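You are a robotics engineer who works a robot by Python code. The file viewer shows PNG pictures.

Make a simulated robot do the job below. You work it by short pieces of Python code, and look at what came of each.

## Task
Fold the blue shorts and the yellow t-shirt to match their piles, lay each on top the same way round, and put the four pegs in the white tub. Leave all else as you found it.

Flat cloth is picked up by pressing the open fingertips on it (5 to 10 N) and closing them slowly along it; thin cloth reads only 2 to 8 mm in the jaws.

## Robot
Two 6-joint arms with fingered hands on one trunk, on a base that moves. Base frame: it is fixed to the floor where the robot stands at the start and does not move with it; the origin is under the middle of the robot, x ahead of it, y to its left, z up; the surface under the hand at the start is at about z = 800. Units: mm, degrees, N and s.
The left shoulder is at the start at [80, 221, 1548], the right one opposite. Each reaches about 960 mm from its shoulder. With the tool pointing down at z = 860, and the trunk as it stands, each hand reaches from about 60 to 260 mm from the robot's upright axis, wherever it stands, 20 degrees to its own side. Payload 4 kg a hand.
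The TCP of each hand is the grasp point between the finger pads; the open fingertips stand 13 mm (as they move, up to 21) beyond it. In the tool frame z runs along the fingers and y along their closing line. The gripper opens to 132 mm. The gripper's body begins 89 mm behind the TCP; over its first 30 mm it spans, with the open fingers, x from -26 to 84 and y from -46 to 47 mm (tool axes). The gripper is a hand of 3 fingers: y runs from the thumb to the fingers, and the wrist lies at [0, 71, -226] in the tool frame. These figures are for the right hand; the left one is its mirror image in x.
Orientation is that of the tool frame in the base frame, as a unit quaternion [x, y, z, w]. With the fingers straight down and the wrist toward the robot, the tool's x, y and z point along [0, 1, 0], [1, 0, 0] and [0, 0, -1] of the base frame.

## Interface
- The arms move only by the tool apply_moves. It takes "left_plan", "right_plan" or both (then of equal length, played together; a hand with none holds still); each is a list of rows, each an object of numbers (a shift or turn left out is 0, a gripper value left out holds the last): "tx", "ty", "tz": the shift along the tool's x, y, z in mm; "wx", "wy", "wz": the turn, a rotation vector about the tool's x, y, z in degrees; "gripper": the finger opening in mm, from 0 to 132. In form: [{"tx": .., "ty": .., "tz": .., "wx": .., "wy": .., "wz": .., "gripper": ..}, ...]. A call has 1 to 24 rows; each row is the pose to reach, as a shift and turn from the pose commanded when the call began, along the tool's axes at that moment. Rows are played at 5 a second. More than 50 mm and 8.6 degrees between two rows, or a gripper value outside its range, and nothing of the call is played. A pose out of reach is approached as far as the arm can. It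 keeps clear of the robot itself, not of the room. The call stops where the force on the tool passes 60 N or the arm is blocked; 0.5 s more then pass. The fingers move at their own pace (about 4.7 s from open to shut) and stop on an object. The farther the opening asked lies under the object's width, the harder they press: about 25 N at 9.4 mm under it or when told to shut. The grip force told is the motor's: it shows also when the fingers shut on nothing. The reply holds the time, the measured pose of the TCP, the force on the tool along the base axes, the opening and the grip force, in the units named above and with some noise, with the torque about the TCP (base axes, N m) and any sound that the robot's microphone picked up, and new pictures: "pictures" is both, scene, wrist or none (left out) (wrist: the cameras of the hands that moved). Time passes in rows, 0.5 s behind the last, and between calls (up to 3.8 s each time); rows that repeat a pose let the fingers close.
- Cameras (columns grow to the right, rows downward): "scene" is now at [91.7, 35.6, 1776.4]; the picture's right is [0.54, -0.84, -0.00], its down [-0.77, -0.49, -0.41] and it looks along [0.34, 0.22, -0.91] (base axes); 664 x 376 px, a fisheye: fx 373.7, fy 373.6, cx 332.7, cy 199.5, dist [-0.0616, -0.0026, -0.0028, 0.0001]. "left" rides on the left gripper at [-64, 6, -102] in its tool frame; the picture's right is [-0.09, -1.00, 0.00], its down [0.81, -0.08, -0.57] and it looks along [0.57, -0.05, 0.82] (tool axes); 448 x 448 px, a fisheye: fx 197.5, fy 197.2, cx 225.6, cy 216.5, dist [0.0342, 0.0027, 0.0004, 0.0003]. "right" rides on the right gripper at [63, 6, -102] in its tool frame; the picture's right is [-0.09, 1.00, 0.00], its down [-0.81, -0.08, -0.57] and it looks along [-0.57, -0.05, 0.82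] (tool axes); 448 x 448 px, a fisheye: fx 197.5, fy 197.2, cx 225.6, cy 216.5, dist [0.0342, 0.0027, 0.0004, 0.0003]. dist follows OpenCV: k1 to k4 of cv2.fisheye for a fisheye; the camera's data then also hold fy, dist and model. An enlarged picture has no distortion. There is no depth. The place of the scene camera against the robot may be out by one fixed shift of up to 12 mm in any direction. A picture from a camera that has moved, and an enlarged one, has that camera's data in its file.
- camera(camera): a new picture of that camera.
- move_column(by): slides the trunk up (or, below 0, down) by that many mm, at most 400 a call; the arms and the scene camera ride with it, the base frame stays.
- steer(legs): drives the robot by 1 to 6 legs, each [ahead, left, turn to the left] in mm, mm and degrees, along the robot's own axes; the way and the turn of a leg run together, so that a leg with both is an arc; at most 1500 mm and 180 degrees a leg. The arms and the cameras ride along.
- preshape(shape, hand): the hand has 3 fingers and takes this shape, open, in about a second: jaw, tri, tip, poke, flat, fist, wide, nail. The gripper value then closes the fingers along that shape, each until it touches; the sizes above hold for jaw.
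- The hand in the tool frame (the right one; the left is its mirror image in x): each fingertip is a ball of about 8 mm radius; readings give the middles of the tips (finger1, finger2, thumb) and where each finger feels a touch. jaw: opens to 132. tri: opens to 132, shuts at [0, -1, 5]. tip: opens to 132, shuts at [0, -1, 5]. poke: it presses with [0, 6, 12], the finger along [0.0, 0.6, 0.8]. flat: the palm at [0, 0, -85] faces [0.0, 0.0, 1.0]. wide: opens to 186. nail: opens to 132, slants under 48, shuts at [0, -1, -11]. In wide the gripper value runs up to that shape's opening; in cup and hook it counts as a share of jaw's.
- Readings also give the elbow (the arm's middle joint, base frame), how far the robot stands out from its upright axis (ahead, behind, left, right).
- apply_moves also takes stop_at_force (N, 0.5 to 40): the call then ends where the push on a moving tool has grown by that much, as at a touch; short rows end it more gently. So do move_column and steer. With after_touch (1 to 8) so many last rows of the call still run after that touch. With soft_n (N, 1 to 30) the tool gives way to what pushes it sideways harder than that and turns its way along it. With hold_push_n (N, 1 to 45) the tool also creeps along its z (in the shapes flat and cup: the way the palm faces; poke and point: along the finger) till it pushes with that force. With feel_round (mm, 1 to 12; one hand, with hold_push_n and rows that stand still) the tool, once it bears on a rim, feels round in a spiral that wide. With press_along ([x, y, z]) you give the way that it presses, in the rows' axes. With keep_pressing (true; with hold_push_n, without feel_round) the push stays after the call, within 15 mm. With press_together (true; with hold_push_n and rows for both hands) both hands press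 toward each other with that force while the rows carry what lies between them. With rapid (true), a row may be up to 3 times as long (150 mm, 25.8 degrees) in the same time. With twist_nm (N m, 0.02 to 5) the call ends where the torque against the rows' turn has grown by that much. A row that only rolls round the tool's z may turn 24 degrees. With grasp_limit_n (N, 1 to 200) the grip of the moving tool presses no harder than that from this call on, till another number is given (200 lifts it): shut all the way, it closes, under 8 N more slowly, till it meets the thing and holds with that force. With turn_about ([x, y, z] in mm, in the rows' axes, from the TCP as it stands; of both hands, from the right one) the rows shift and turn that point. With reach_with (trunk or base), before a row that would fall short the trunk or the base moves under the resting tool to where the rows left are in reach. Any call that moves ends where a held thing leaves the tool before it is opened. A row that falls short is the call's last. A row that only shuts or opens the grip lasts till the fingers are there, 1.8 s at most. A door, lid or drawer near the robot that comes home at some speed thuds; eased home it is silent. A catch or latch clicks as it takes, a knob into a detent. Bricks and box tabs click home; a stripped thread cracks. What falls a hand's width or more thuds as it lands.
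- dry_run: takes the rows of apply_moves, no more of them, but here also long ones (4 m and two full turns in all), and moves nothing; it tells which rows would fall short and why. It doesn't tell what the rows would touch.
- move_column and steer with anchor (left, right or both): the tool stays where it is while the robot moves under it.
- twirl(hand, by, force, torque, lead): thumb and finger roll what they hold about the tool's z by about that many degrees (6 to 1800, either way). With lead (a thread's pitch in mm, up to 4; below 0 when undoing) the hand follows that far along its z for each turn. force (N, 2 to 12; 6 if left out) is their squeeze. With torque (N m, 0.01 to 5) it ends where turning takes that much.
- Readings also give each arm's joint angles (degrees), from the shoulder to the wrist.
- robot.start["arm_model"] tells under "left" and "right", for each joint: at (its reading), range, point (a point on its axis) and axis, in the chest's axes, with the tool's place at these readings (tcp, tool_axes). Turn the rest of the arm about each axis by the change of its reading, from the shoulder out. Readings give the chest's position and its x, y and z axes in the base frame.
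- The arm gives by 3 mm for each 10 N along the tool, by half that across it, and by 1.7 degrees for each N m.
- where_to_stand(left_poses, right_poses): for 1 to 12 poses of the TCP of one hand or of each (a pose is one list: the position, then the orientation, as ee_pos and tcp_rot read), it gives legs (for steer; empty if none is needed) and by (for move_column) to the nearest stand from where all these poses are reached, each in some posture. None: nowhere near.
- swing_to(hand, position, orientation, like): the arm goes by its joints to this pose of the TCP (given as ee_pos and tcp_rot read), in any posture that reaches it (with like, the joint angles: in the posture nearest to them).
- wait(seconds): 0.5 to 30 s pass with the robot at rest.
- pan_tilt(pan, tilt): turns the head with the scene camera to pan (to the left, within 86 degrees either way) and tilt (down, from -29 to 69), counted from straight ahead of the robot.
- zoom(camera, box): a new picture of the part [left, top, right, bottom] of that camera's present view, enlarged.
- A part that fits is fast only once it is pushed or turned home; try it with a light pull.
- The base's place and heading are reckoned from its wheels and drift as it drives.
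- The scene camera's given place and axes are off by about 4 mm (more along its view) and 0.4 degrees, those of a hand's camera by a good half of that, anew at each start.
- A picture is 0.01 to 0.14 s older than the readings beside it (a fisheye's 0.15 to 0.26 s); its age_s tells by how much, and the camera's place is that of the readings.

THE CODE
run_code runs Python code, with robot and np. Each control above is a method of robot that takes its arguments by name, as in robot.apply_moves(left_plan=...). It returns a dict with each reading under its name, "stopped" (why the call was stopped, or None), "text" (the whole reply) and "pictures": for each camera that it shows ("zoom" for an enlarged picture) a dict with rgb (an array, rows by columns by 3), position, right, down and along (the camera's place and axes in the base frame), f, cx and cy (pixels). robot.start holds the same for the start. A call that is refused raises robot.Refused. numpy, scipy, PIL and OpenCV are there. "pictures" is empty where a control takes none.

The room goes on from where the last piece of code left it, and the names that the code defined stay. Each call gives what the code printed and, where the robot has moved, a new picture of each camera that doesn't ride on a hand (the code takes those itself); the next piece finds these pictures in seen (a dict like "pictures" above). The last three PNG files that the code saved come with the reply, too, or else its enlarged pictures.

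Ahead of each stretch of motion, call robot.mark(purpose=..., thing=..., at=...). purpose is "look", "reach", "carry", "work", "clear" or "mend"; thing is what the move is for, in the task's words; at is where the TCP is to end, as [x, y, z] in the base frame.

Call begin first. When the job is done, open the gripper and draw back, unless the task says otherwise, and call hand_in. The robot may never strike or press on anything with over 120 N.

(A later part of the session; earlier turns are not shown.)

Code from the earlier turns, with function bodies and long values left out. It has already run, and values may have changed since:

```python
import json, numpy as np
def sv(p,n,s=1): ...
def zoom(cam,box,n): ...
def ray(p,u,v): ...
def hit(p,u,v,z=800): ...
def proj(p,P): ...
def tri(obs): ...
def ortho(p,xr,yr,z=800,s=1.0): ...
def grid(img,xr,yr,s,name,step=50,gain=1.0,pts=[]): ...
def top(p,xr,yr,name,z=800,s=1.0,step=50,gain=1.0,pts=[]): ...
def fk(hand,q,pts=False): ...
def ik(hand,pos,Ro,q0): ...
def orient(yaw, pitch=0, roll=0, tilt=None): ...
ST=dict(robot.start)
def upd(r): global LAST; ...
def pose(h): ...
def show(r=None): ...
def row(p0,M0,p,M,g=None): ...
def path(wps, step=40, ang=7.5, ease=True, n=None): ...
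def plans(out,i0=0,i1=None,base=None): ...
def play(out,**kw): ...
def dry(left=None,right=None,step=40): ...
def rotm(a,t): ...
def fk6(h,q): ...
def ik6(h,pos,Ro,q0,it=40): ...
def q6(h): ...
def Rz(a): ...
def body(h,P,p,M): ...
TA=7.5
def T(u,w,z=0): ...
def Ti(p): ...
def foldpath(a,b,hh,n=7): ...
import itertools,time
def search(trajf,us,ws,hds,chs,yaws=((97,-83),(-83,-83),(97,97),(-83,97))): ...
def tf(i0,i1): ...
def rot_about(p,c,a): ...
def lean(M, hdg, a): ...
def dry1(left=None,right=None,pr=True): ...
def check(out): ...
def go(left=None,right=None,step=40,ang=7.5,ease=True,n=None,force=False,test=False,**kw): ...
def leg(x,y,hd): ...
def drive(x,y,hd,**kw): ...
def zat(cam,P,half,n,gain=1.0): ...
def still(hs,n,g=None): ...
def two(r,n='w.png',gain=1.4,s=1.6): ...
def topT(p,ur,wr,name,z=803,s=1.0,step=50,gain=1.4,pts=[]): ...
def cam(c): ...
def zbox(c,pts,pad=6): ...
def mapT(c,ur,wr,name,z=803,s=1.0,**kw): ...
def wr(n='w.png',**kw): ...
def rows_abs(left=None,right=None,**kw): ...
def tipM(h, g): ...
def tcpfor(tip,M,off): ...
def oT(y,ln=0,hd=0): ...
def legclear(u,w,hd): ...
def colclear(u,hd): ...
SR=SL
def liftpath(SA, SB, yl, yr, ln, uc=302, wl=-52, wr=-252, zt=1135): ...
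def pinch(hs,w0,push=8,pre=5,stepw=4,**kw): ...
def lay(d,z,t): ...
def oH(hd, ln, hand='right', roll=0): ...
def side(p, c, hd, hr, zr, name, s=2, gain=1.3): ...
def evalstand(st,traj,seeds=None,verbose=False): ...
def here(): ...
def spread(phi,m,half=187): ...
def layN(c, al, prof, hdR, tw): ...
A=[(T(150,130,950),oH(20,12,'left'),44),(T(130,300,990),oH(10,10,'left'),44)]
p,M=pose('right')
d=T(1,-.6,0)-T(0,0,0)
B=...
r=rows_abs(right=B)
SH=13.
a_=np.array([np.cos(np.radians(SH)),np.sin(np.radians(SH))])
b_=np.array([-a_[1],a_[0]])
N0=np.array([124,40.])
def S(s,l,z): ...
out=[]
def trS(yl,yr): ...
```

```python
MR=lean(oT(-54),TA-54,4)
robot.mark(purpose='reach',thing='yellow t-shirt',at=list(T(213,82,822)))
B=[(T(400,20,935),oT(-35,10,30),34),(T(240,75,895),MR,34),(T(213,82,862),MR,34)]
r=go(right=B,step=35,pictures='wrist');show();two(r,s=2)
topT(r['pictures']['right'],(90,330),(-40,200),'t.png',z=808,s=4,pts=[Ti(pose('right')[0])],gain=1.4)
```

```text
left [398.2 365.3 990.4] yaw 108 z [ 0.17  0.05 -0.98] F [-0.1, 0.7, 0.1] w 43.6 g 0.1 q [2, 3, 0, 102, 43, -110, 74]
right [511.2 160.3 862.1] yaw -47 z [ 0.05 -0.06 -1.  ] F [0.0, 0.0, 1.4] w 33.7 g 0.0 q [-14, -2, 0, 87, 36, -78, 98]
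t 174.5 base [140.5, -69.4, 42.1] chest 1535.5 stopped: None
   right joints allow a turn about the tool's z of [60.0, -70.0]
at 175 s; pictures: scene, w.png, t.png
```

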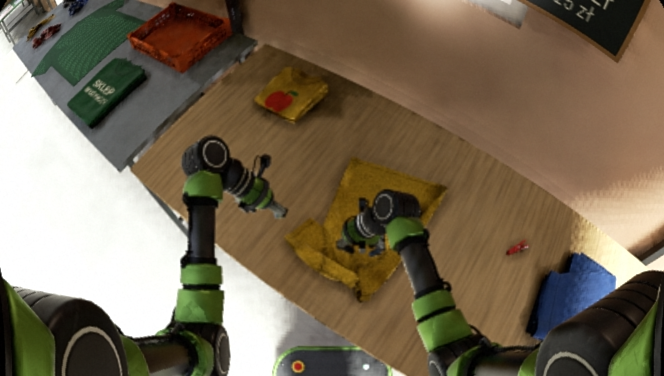

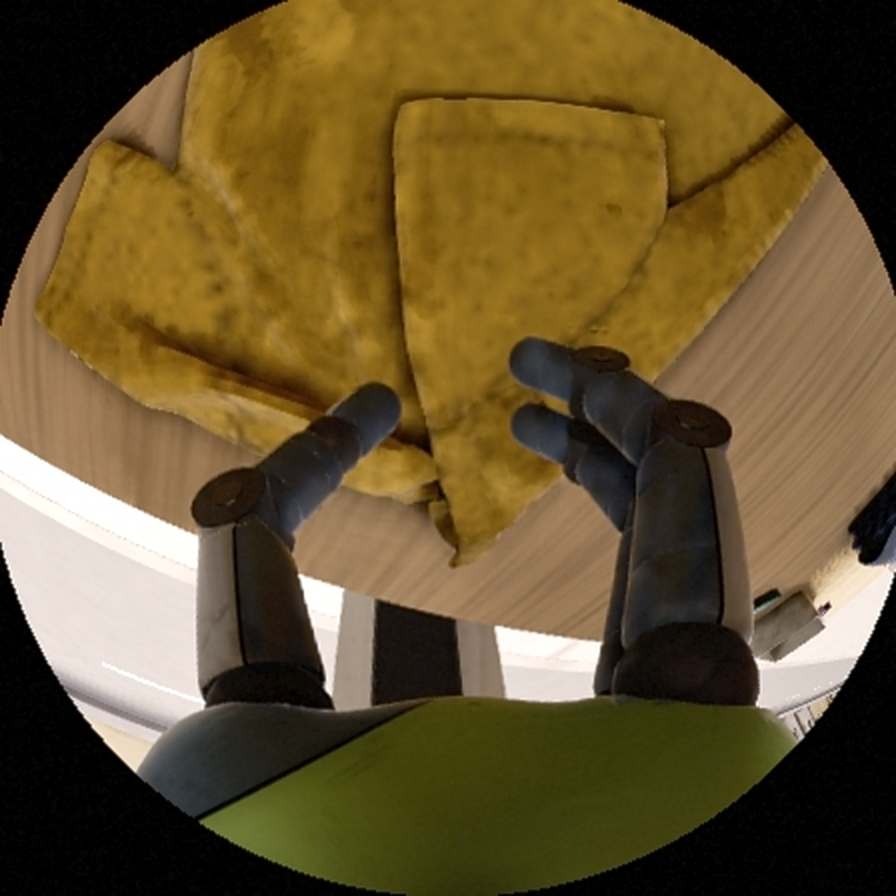

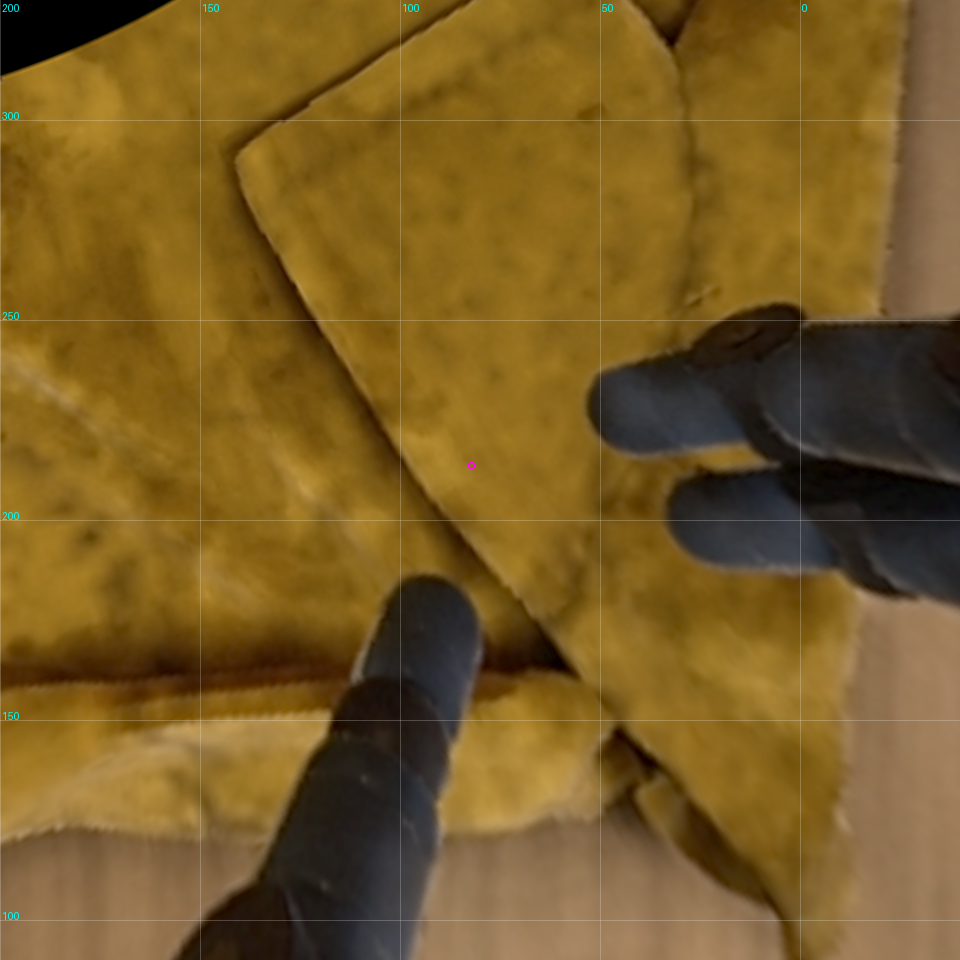

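```python
MR=lean(oT(-51),TA-51,4);g1=T(204,75,819)
r=go(right=[(g1+[0,0,12],MR,34),(g1,MR,34)],step=12);r=upd(robot.wait(seconds=0.5));show()
Z2=zat('right',g1,75,'z2.png',1.4)
```

```text
left [398.2 365.3 990.3] yaw 108 z [ 0.17  0.05 -0.98] F [0.0, 0.5, 0.3] w 43.6 g 0.1 q [2, 3, 0, 102, 43, -110, 74]
right [501.9 151.8 818.3] yaw -43 z [ 0.05 -0.05 -1.  ] F [-0.2, 0.9, 1.6] w 33.7 g 0.0 q [-15, -2, 0, 79, 37, -74, 90]
t 176.5 base [140.5, -69.4, 42.1] chest 1535.5 stopped: None
   left_mean force [-0.02, 0.52, 0.36]
   right_mean force [-0.19, 0.9, 1.57]
at 176 s; pictures: scene, z2.png
```

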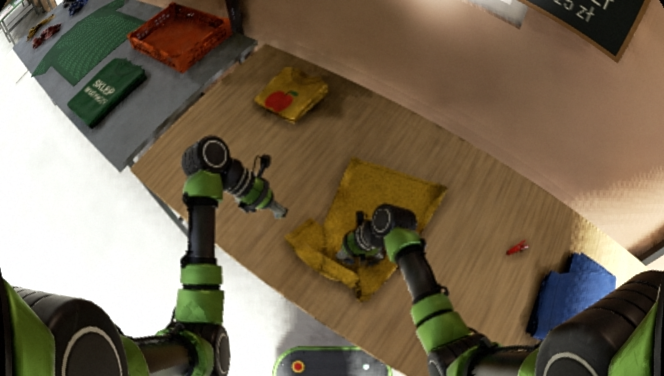

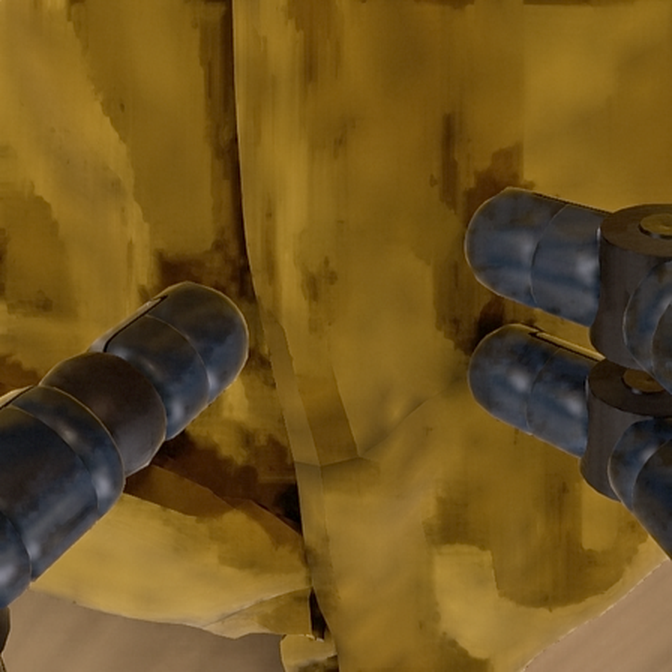

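```python
robot.mark(purpose='work',thing='yellow t-shirt',at=list(g1))
r=upd(robot.apply_moves(right_plan=[{'tz':0.8,'gripper':float(g)} for g in(30,26,22,18,14,10,5,0,0,0)],pictures='wrist'));show()
Z2=zat('right',g1,75,'z2.png',1.4);two(r,s=2)
```

```text
left [398.2 365.3 990.4] yaw 108 z [ 0.17  0.05 -0.98] F [-0.3, 0.2, 0.3] w 43.6 g 0.0 q [2, 3, 0, 102, 43, -110, 74]
right [502.1 151.3 817.5] yaw -43 z [ 0.05 -0.05 -1.  ] F [-0.7, 0.6, 1.6] w 7.9 g 24.7 q [-15, -2, 0, 79, 37, -74, 90]
t 178.8 base [140.5, -69.4, 42.1] chest 1535.5 stopped: None
   left_mean force [-0.02, 0.51, 0.36]
   right_mean force [-0.54, 0.56, 1.42]
   right joints allow a turn about the tool's z of [60.0, -280.0]
at 179 s; pictures: scene, z2.png, w.png
```

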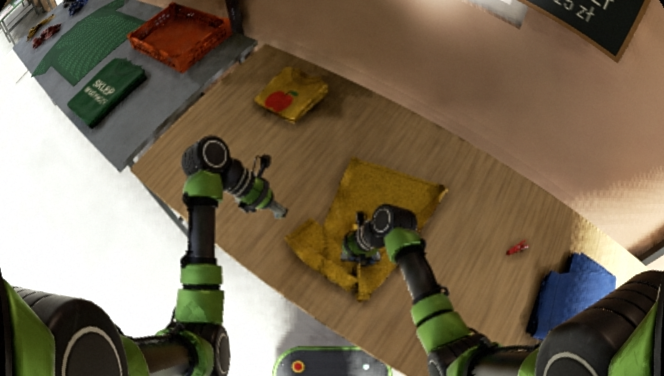

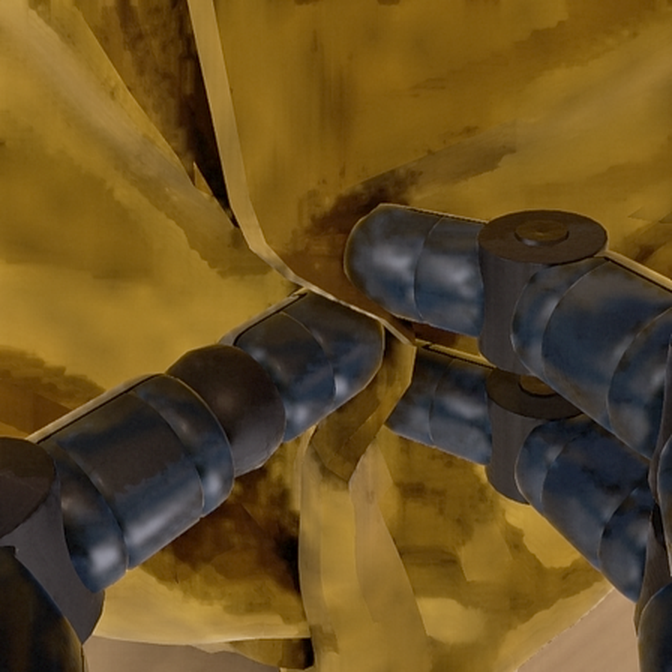

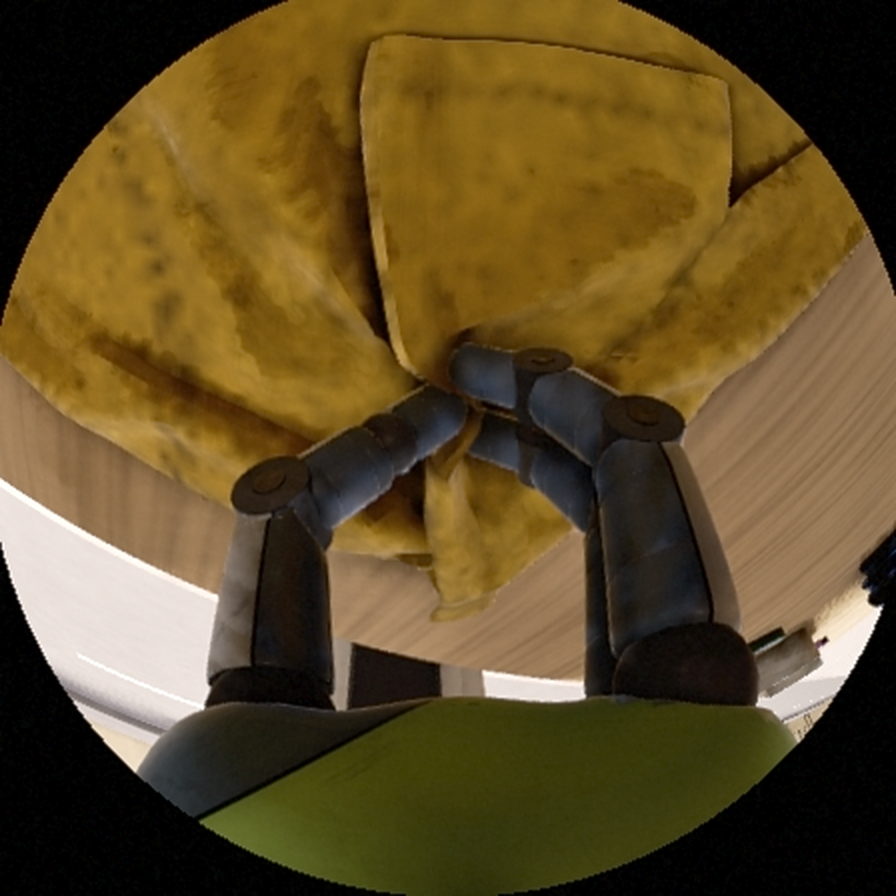

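```python
r=go(right=[(T(204,72,840),MR),(T(203,55,872),oT(-60))],step=14,pictures='wrist');show();two(r,s=2)
Z1=zat('left',T(200,70,830),55,'z1.png',1.4)
```

```text
left [398.4 365.4 990.3] yaw 108 z [ 0.17  0.05 -0.98] F [-0.1, 0.5, 0.6] w 43.6 g 0.1 q [2, 3, 0, 102, 43, -110, 74]
right [504.9 132.7 871.5] yaw -52 z [-0. -0. -1.] F [-0.8, 0.5, -0.1] w 7.9 g 25.3 q [-10, -7, 0, 94, 40, -78, 99]
t 180.6 base [140.5, -69.4, 42.1] chest 1535.5 stopped: None
   right joints allow a turn about the tool's z of [60.0, -60.0]
at 181 s; pictures: scene, w.png, z1.png
```

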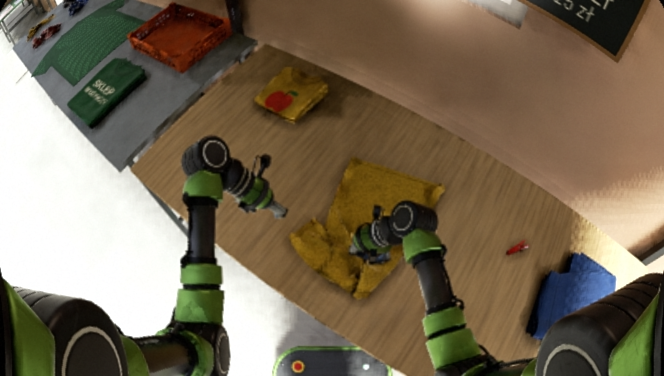

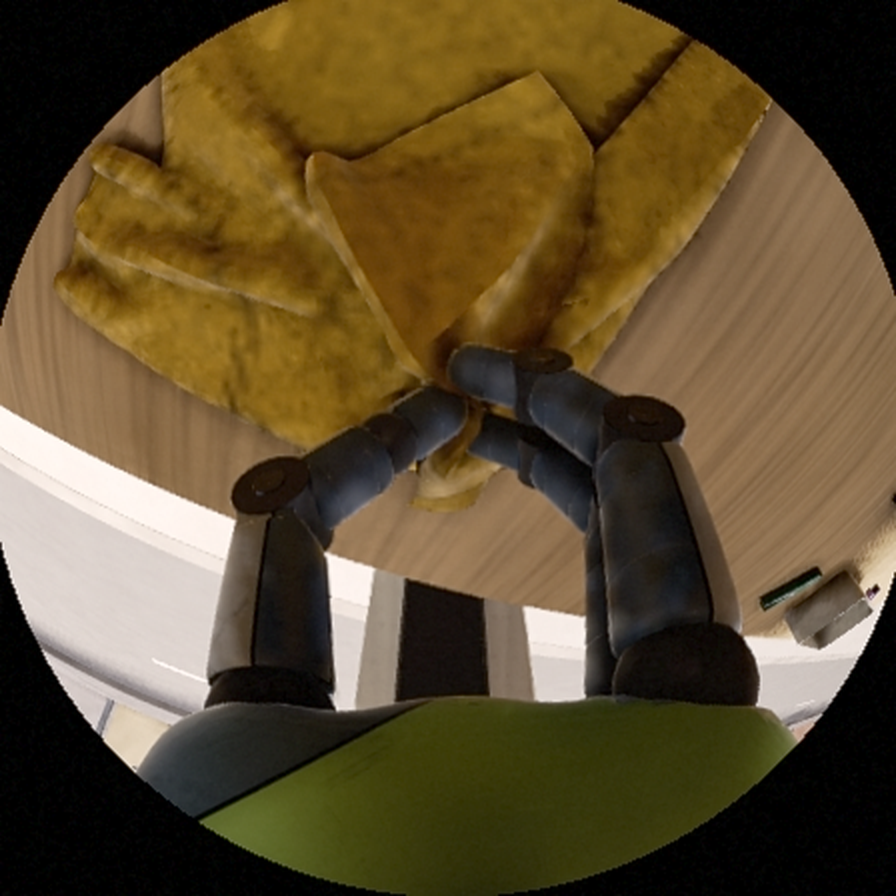

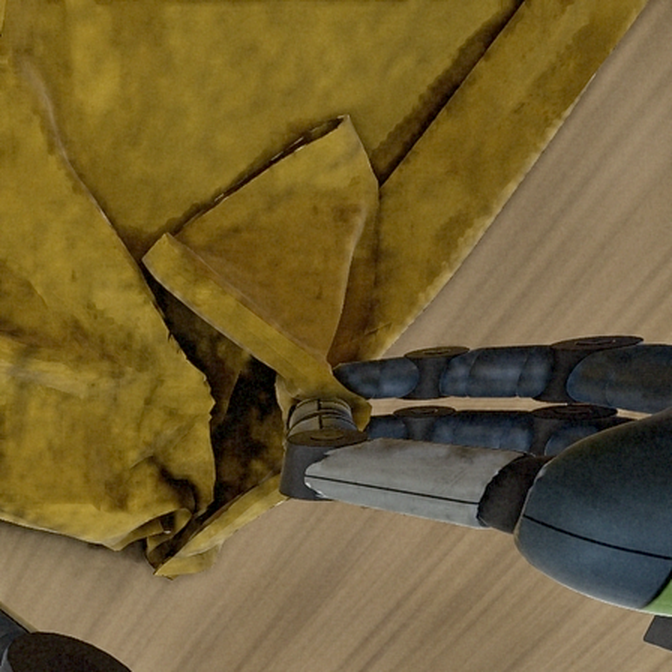

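```python
B=[(T(203,5,905),oT(-85)),(T(200,-65,885),oT(-118))]
A=[(T(130,270,965),oT(125,6,10),34),(T(135,225,930),oT(145),34)]
robot.mark(purpose='work',thing='yellow t-shirt',at=list(B[-1][0]))
r=go(left=A,right=B,step=16,pictures='wrist');show();two(r)
Zs=mapT('scene',(40,640),(-150,450),'t.png',z=805,s=1.6,gain=1.3)
topT(r['pictures']['left'],(60,330),(20,320),'t2.png',z=808,s=3,pts=[Ti(pose('left')[0])],gain=1.4)
```

```text
left [415.  291.8 930.5] yaw 153 z [ 0.  0. -1.] F [0.1, 0.4, 0.7] w 34.6 g 0.0 q [-11, -5, 0, 101, 34, -75, 119]
right [516.7  11.6 885.5] yaw -110 z [ 0.  0. -1.] F [-0.4, -0.1, 0.2] w 7.6 g 25.2 q [1, -28, 0, 112, 24, -50, 142]
t 183.3 base [140.5, -69.4, 42.1] chest 1535.5 stopped: None
   left joints allow a turn about the tool's z of [60.0, -40.0]
   right joints allow a turn about the tool's z of [10.0, -100.0]
at 184 s; pictures: scene, w.png, t.png, t2.png
```

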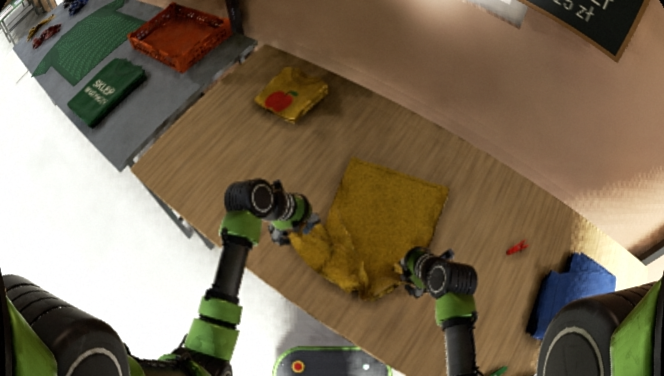

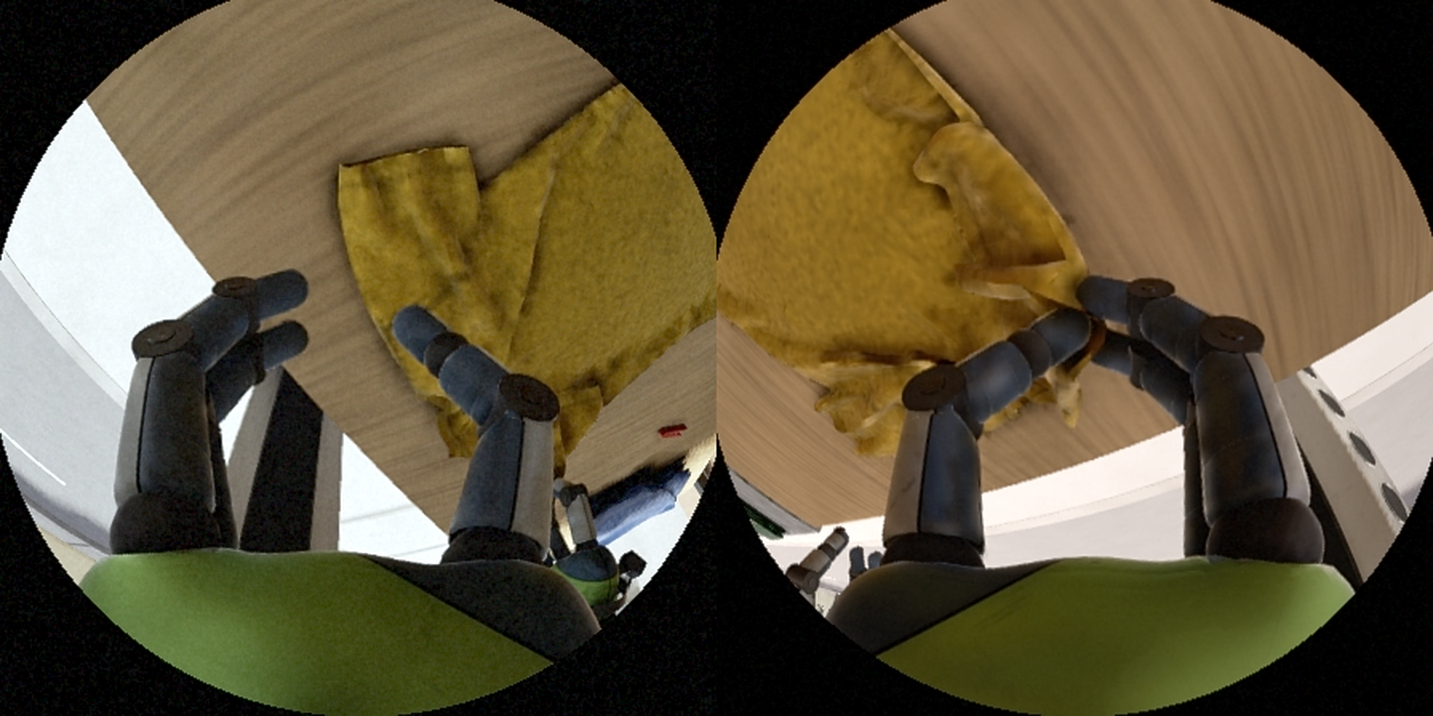

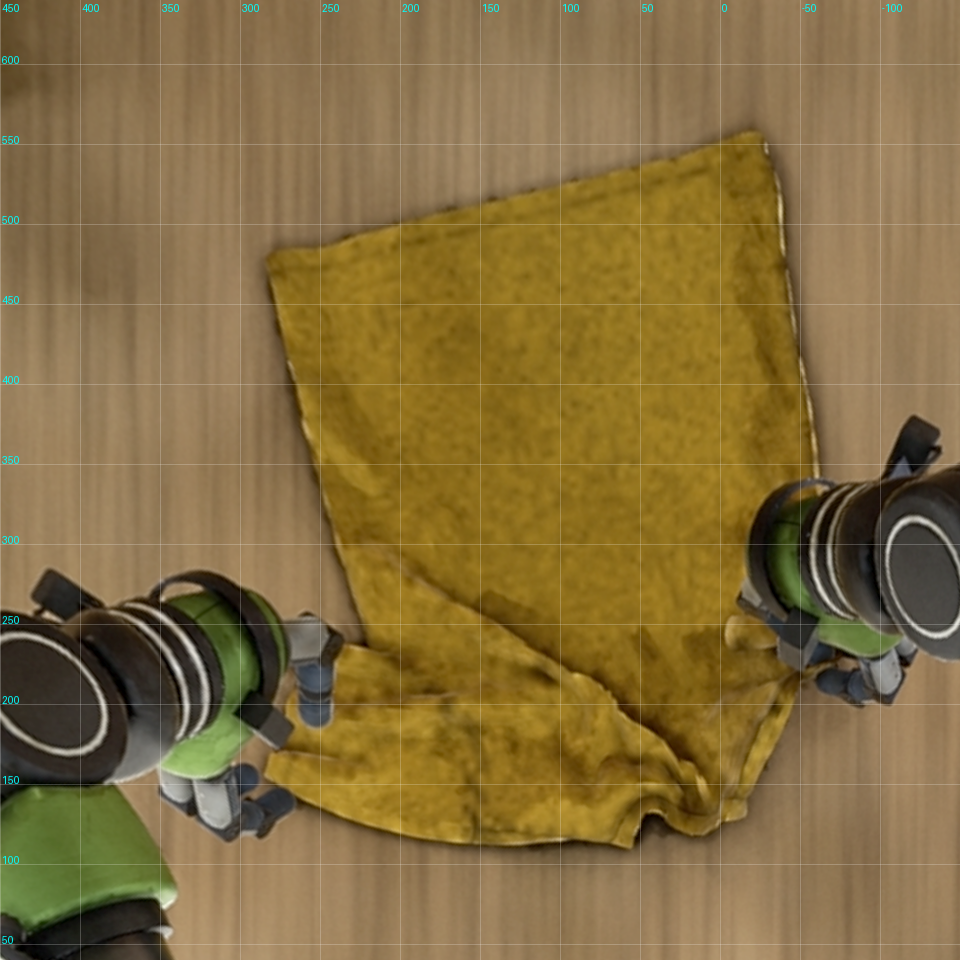

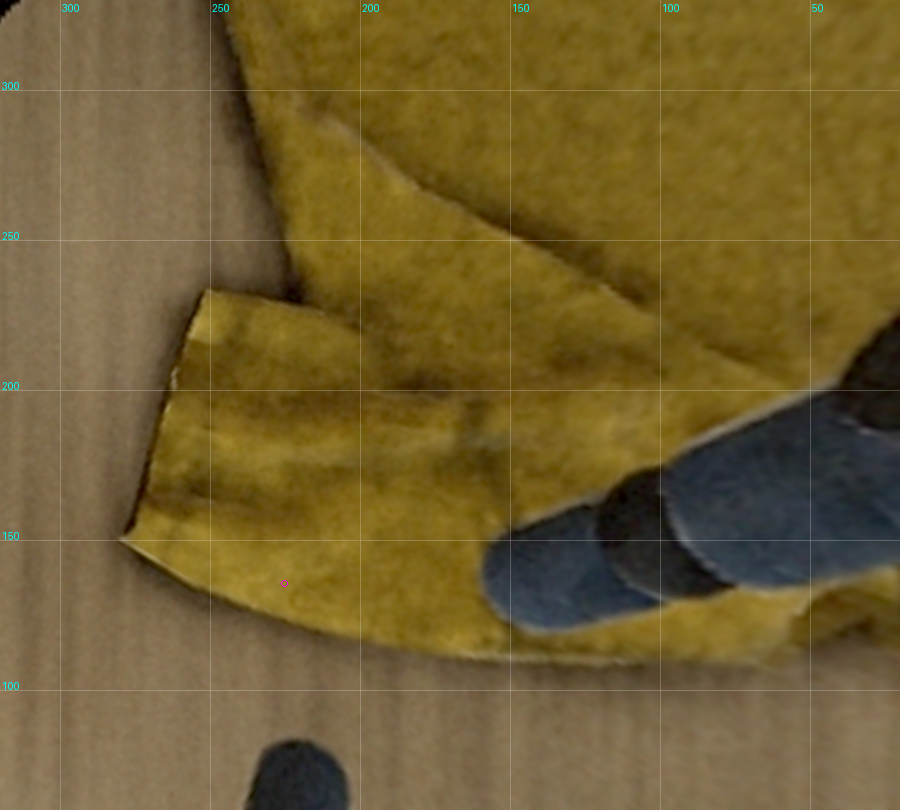

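```python
g2=T(126,174,815.5);ML=oT(165)
robot.mark(purpose='reach',thing='yellow t-shirt',at=list(g2))
r=go(left=[(g2+[0,0,45],ML,34),(g2+[0,0,10],ML,34),(g2,ML,34)],step=20);show()
robot.mark(purpose='work',thing='yellow t-shirt',at=list(g2))
r=upd(robot.apply_moves(left_plan=[{'tz':0.5,'gripper':float(g)} for g in(30,26,22,18,14,10,5,0,0,0)],pictures='wrist'));show()
Z2=zat('left',g2,75,'z2.png',1.4)
```

```text
left [411.8 239.9 815.8] yaw 173 z [ 0.  0. -1.] F [-0.4, -0.2, 1.3] w 35.0 g 0.0 q [-22, -8, 0, 84, 25, -42, 140]
right [516.6  11.8 885. ] yaw -110 z [ 0. -0. -1.] F [-0.3, 0.1, 0.4] w 7.6 g 25.0 q [0, -28, 0, 112, 24, -50, 142]
t 185.8 base [140.5, -69.3, 42.1] chest 1535.6 stopped: None
   left joints allow a turn about the tool's z of [330.0, -10.0]
left [411.7 239.6 814.6] yaw 173 z [ 0.  0. -1.] F [0.1, 0.2, 1.1] w 7.3 g 25.4 q [-22, -8, 0, 84, 25, -42, 140]
right [516.6  11.8 885. ] yaw -110 z [ 0. -0. -1.] F [-0.4, -0.2, 0.1] w 7.6 g 25.0 q [0, -28, 0, 112, 24, -50, 142]
t 188.6 base [140.5, -69.4, 42.1] chest 1535.5 stopped: None
   left_mean force [0.08, 0.13, 0.74]
   right_mean force [-0.37, 0.01, 0.35]
   left joints allow a turn about the tool's z of [330.0, -10.0]
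at 189 s; pictures: scene, z2.png
```

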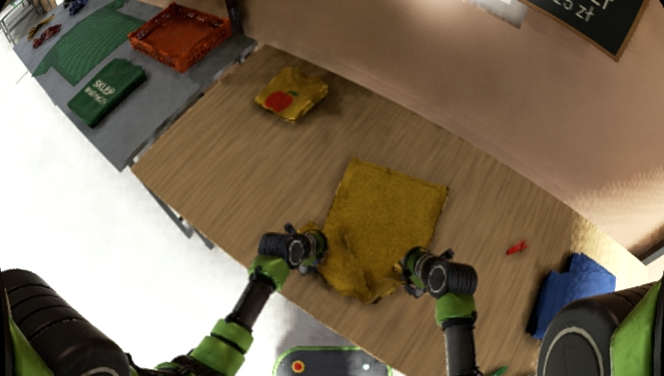

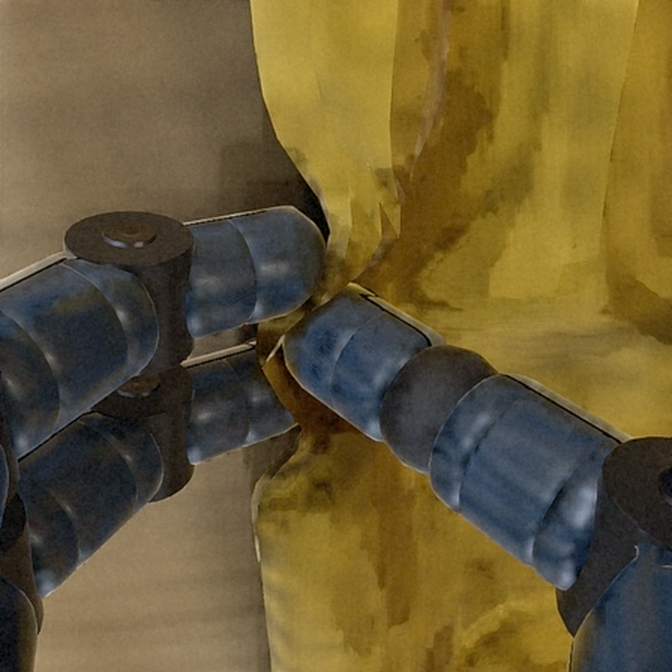

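```python
N0=np.array([122,36.])
A=[(S(50,140,880),oT(160,5,SH)),(S(130,152,980),oT(156,15,SH)),(S(270,158,1110),oT(152,28,SH))]
B=[(S(55,-135,895),oT(-120,5,SH)),(S(130,-152,980),oT(-122,15,SH)),(S(270,-158,1110),oT(-124,28,SH))]
print(evalstand(here(),{'left':A,'right':B},verbose=True))
robot.mark(purpose='work',thing='yellow t-shirt',at=list(A[-1][0]))
r=go(left=A,right=B,step=24,pictures='wrist');show();two(r)
Z3=zat('scene',S(270,0,1000),105,'z3.png',1.3)
```

```text
0 left [-21. -11.  97.  28. -50. 134.] 0.1 elbow [  45.  232. -375.]
0 right [  4. -32. 114.  25. -45. 138.] 0.1 elbow [ -91. -210. -339.]
1 left [-18.  -4. 105.  31. -57. 129.] 0.3 elbow [  85.  217. -376.]
1 right [ 11. -28. 124.  26. -50. 133.] 0.3 elbow [ -67. -193. -348.]
2 left [-18.  14. 100.  34. -59. 125.] 0.0 elbow [ 195.  183. -355.]
2 right [ 15. -10. 127.  24. -59. 135.] 0.0 elbow [  49. -214. -376.]
(0.3, 175, 6, 18)
left [ 624.5  344.1 1109.6] yaw 156 z [ 0.44  0.16 -0.88] F [0.3, 0.4, 0.0] w 5.9 g 25.5 q [-18, 14, 0, 100, 34, -60, 126]
right [ 734.9   48.2 1109.8] yaw -113 z [ 0.43  0.16 -0.89] F [-0.5, 1.2, 0.3] w 7.6 g 24.8 q [15, -10, 0, 128, 24, -60, 135]
t 192.9 base [140.5, -69.4, 42.1] chest 1535.5 stopped: None
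   left joints allow a turn about the tool's z of [90.0, -30.0]
   right joints allow a turn about the tool's z of [20.0, -80.0]
at 194 s; pictures: scene, w.png, z3.png
```

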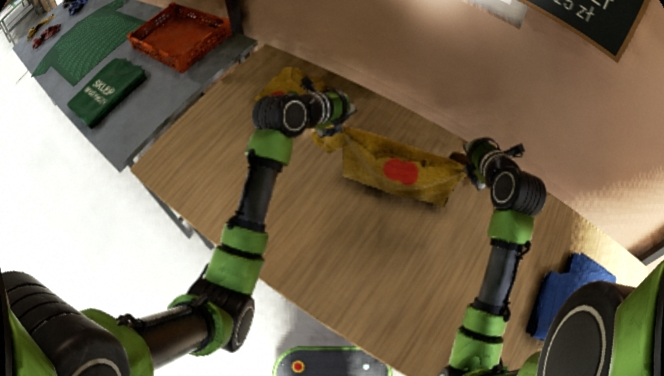

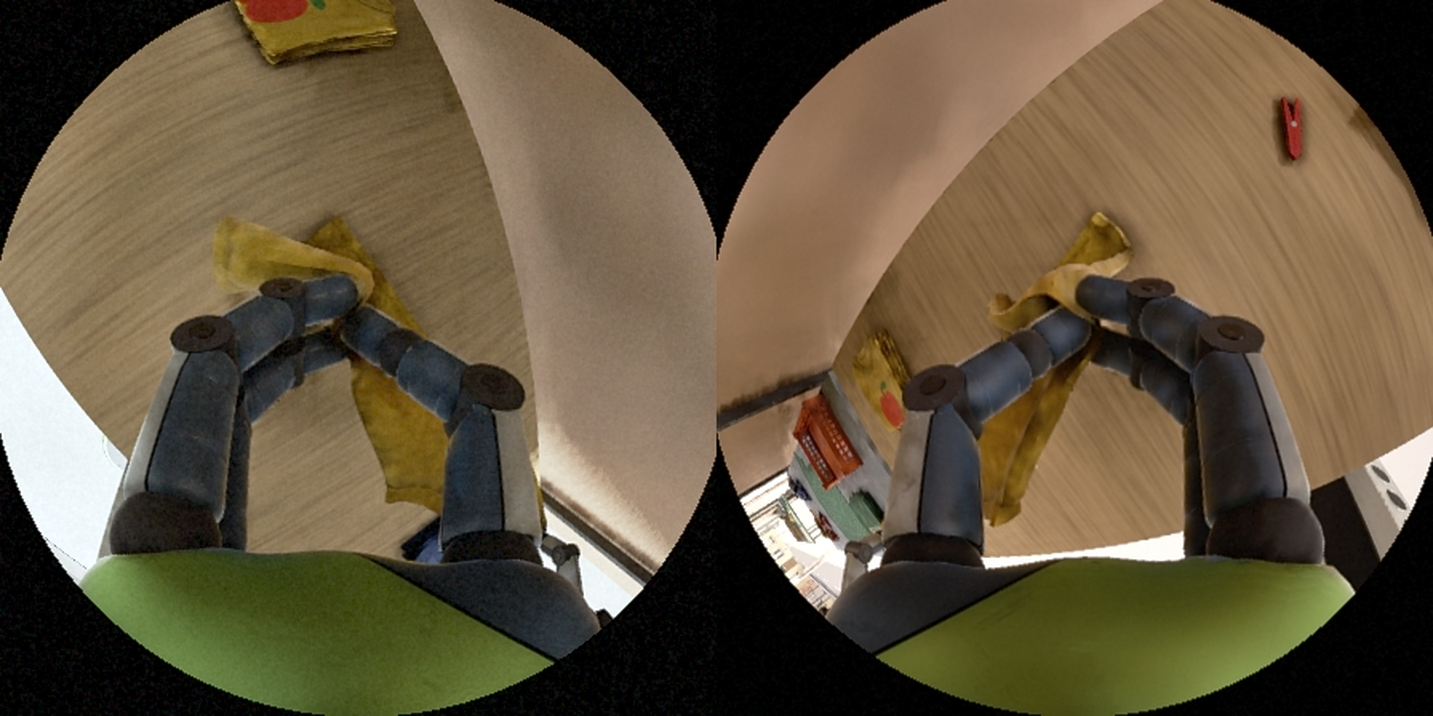

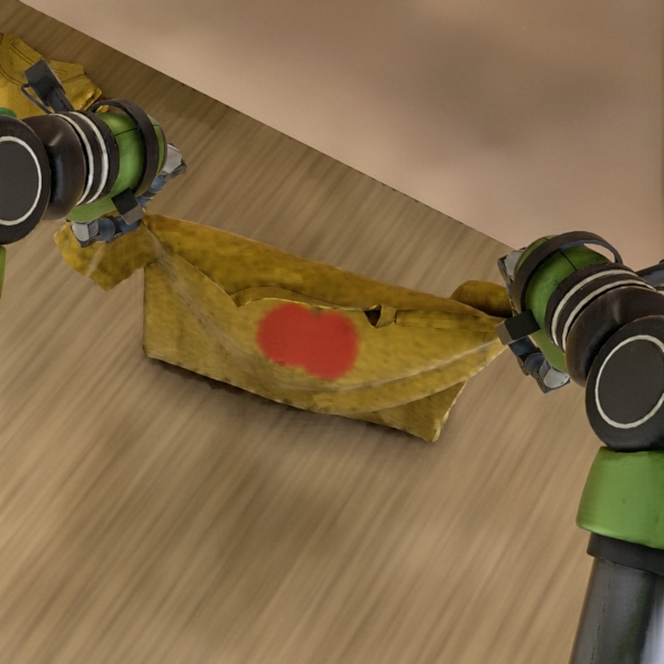

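```python
def sh(s,z,ln,l=160): return (S(s,l,z),oT(155,ln,SH)),(S(s,-l,z),oT(-118,ln,SH))
pr=[(200,1050,22),(110,965,12),(40,900,4),(22,878,0)]
A=[sh(*x)[0] for x in pr];B=[sh(*x)[1] for x in pr]
print(evalstand(here(),{'left':A,'right':B}))
robot.mark(purpose='work',thing='yellow t-shirt',at=list(sh(80,824,0)[0][0]))
r=go(left=A,right=B,step=24,pictures='wrist');show();two(r)
Z3=zat('scene',S(120,0,830),95,'z3.png',1.3)
```

```text
(0.2, 220, -5, 17)
left [390.5 261.2 877.8] yaw 163 z [ 0.  0. -1.] F [0.0, -0.3, 0.6] w 5.9 g 24.9 q [-15, -11, 0, 98, 31, -60, 126]
right [503.7 -38.7 877.2] yaw -111 z [ 0.01  0.   -1.  ] F [0.3, 0.2, 0.9] w 7.3 g 25.0 q [11, -34, 0, 113, 32, -50, 127]
t 197.5 base [140.5, -69.4, 42.1] chest 1535.5 stopped: None
   left joints allow a turn about the tool's z of [90.0, -30.0]
   right joints allow a turn about the tool's z of [20.0, 0.0]
at 198 s; pictures: scene, w.png, z3.png
```

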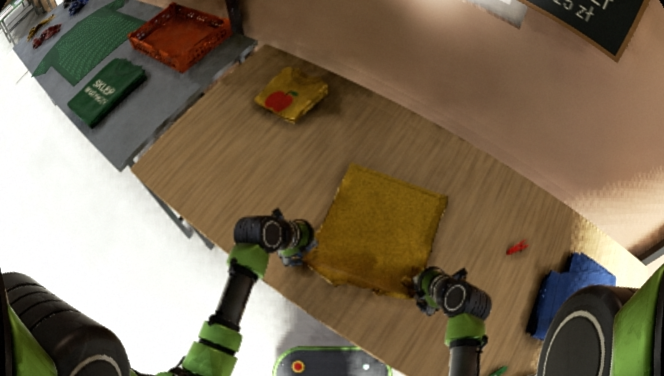

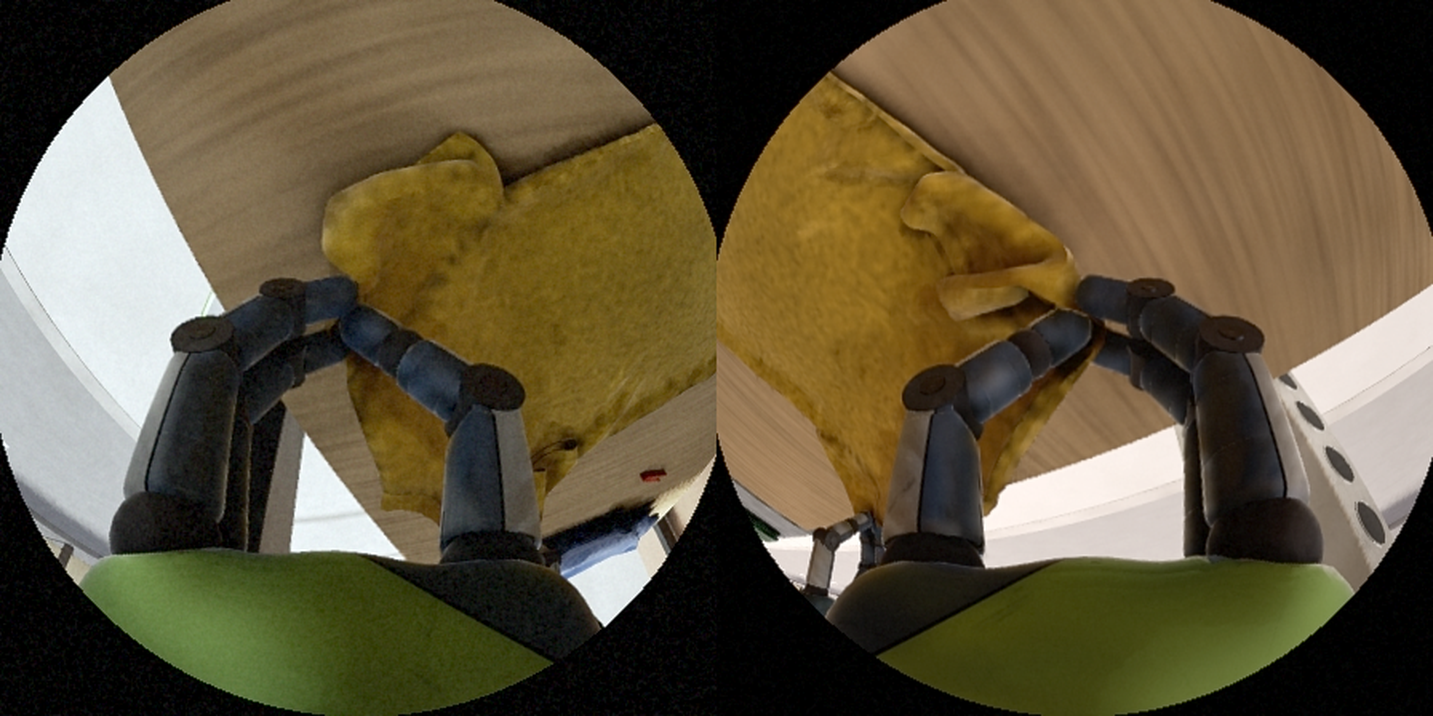

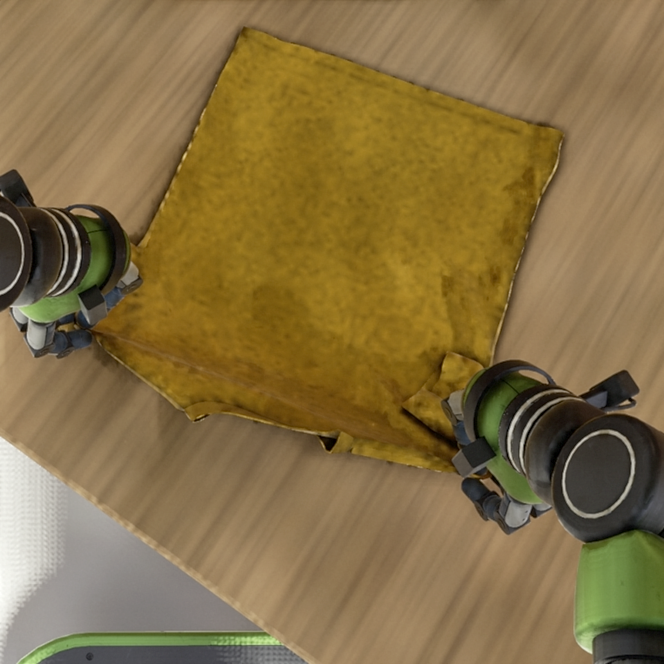

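```python
Lp=r['pictures']['left'];X,e=tri([(Lp,386/1.6,505/1.6),(Z3,194,418)]);d=Ti(X)[:2]-N0;print('collar pt s,l',d@a_,d@b_,X[2],e)
pr=[(26,860,0,162),(42,840,0,164),(56,824,0,166)]
A=[sh(*x)[0] for x in pr];B=[sh(*x)[1] for x in pr]
r=go(left=A,right=B,step=10,pictures='wrist');show();two(r)
Z3=zat('scene',S(120,0,830),95,'z3.png',1.3)
```

```text
collar pt s,l -23.40618765201474 54.75996517785488 893.2181505278888 [3.8, 3.8]
Traceback (most recent call last):
  File "code96", line 5, in <module>
    r=go(left=A,right=B,step=10,pictures='wrist');show();two(r)
  File "code19", line 16, in go
    if not ok and not force: raise Exception('not played: '+t)
                             ^^^^^^^^^^^^^^^^^^^^^^^^^^^^^^^^^
Exception: not played: right hand would fall short: row 5, 6, 7, 8 (row 5: the arm would meet the robot's body; short by 5.0 mm and 0.0 degrees; another posture of the arm reaches the last pose; with reach_with the robot looks for a place from which the rows are in reach)
at 198 s; pictures: scene
```

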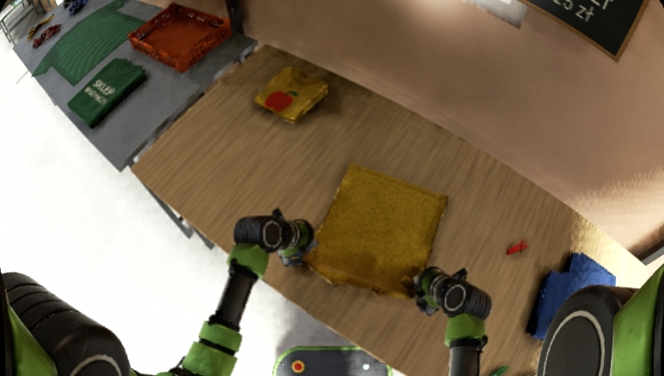

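```python
A=[(S(10,163,874),oT(152,0,SH))];B=[(S(10,-163,874),oT(-100,-6,SH))]
ok=go(left=A,right=B,step=8,test=True)
print(evalstand(here(),{'left':A,'right':B},verbose=True))
r=upd(robot.move_column(by=-30));show()
A=[(S(8,164,826),oT(152,0,SH))];B=[(S(8,-164,826),oT(-100,-6,SH))]
print(evalstand(here(),{'left':A,'right':B},verbose=True));go(left=A,right=B,step=8,test=True)
```

```text
4 rows right hand would fall short: row 2, 3, 4 (row 2: the arm would meet the robot's body; short by 6.0 mm and 7.0 degrees; the last pose is in reach with the trunk moved by 50.0 mm; with reach_with the robot looks for a place from which the rows are in reach)
0 left [-15. -13.  98.  33. -61. 122.] 0.0 elbow [  32.  232. -374.]
0 right [ 19. -30. 111.  38. -71. 109.] 0.0 elbow [ -70. -172. -345.]
(0.0, 226, -15, 34)
left [391.1 261.4 848.9] yaw 163 z [-0.  0. -1.] F [-0.2, 0.0, 0.4] w 5.9 g 25.2 q [-15, -11, 0, 98, 31, -60, 127]
right [503.9 -38.6 847.3] yaw -111 z [ 0.01  0.   -1.  ] F [-0.5, 0.5, 1.6] w 7.3 g 25.1 q [12, -34, 0, 113, 31, -50, 127]
t 199.1 base [140.5, -69.4, 42.1] chest 1505.2 stopped: None
0 left [-14. -12.  95.  34. -59. 120.] 0.0 elbow [  34.  231. -374.]
0 right [ 19. -29. 107.  38. -69. 107.] 0.0 elbow [ -67. -173. -346.]
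(0.0, 228, -14, 35)
5 rows right hand would fall short: row 2, 3, 4, 5 (row 2: the arm would meet the robot's body; short by 10.0 mm and 7.0 degrees; no clear posture reaches the last pose from here; it does with the base 0.0 mm ahead and 100.0 to the left; it does with the tool turned by [-1.0, -15.0, 1.0] degrees about the base axes; with reach_with the robot looks for a place from which the rows are in reach)
at 199 s; pictures: scene
```

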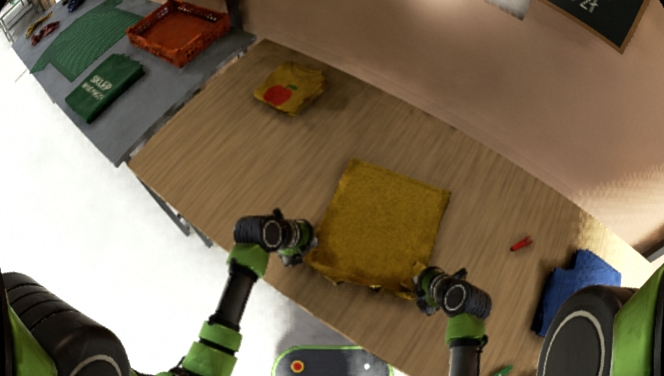

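```python
W=wr();Z3=zat('scene',S(100,0,830),95,'z3.png',1.3)
```

```text
at 200 s; pictures: w.png, z3.png
```

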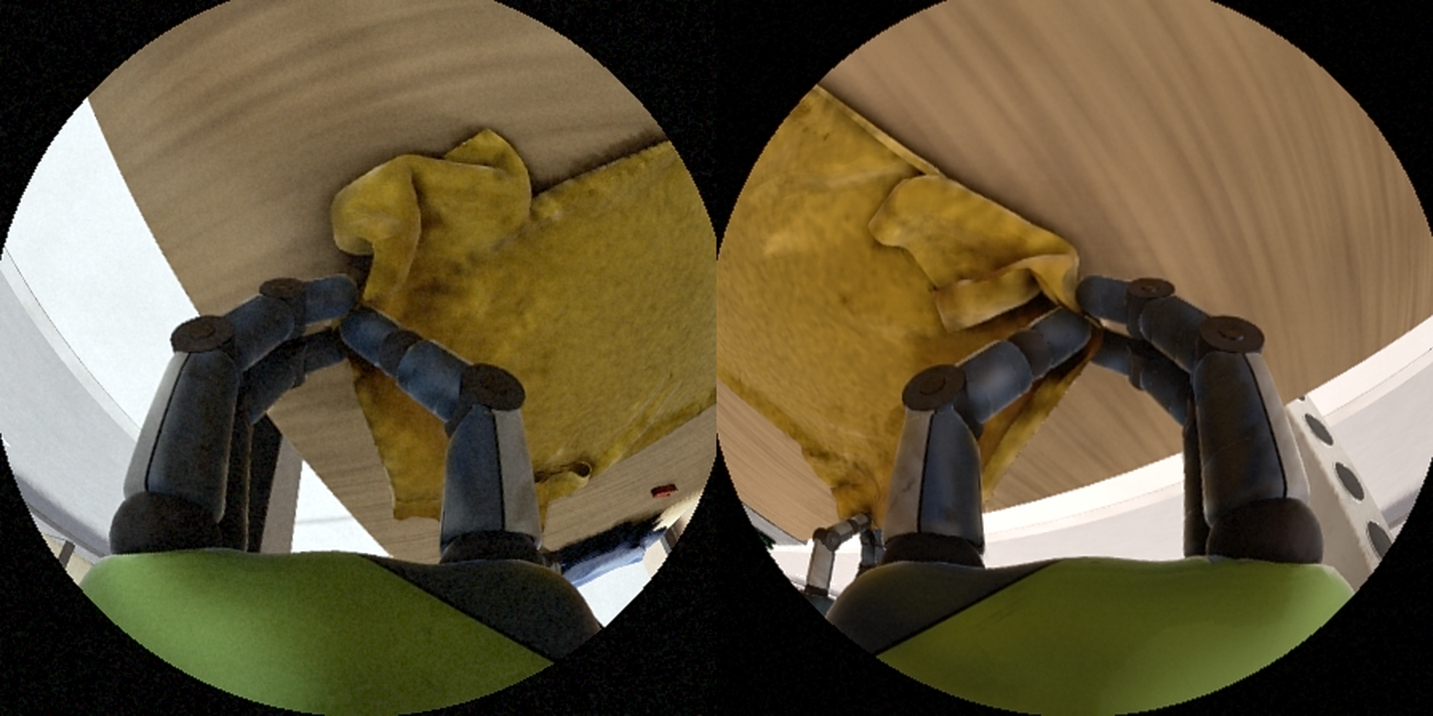

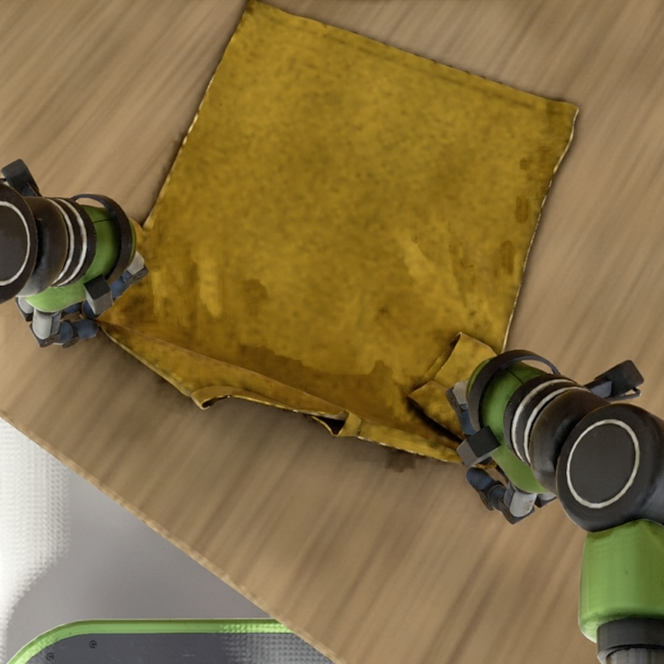

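```python
bx,by,bh=ST['robot x, y, heading'];d=Rz(TA)[:2,:2]@a_*18
r=drive(bx-d[0],by-d[1],bh);r=upd(robot.move_column(by=-24));show()
W=wr();Z3=zat('scene',S(100,0,830),95,'z3.png',1.3)
```

```text
leg [-16.7   6.6   0. ]
left [374.  254.8 824.5] yaw 163 z [-0.  0. -1.] F [0.0, -0.2, 1.1] w 5.9 g 24.8 q [-16, -11, 0, 98, 31, -60, 127]
right [487.1 -44.6 823.4] yaw -111 z [ 0.01  0.   -1.  ] F [-0.3, 0.6, 1.4] w 7.3 g 25.2 q [12, -34, 0, 113, 31, -50, 127]
t 202.3 base [122.5, -79.9, 42.0] chest 1481.5 stopped: None
at 203 s; pictures: scene, w.png, z3.png
```

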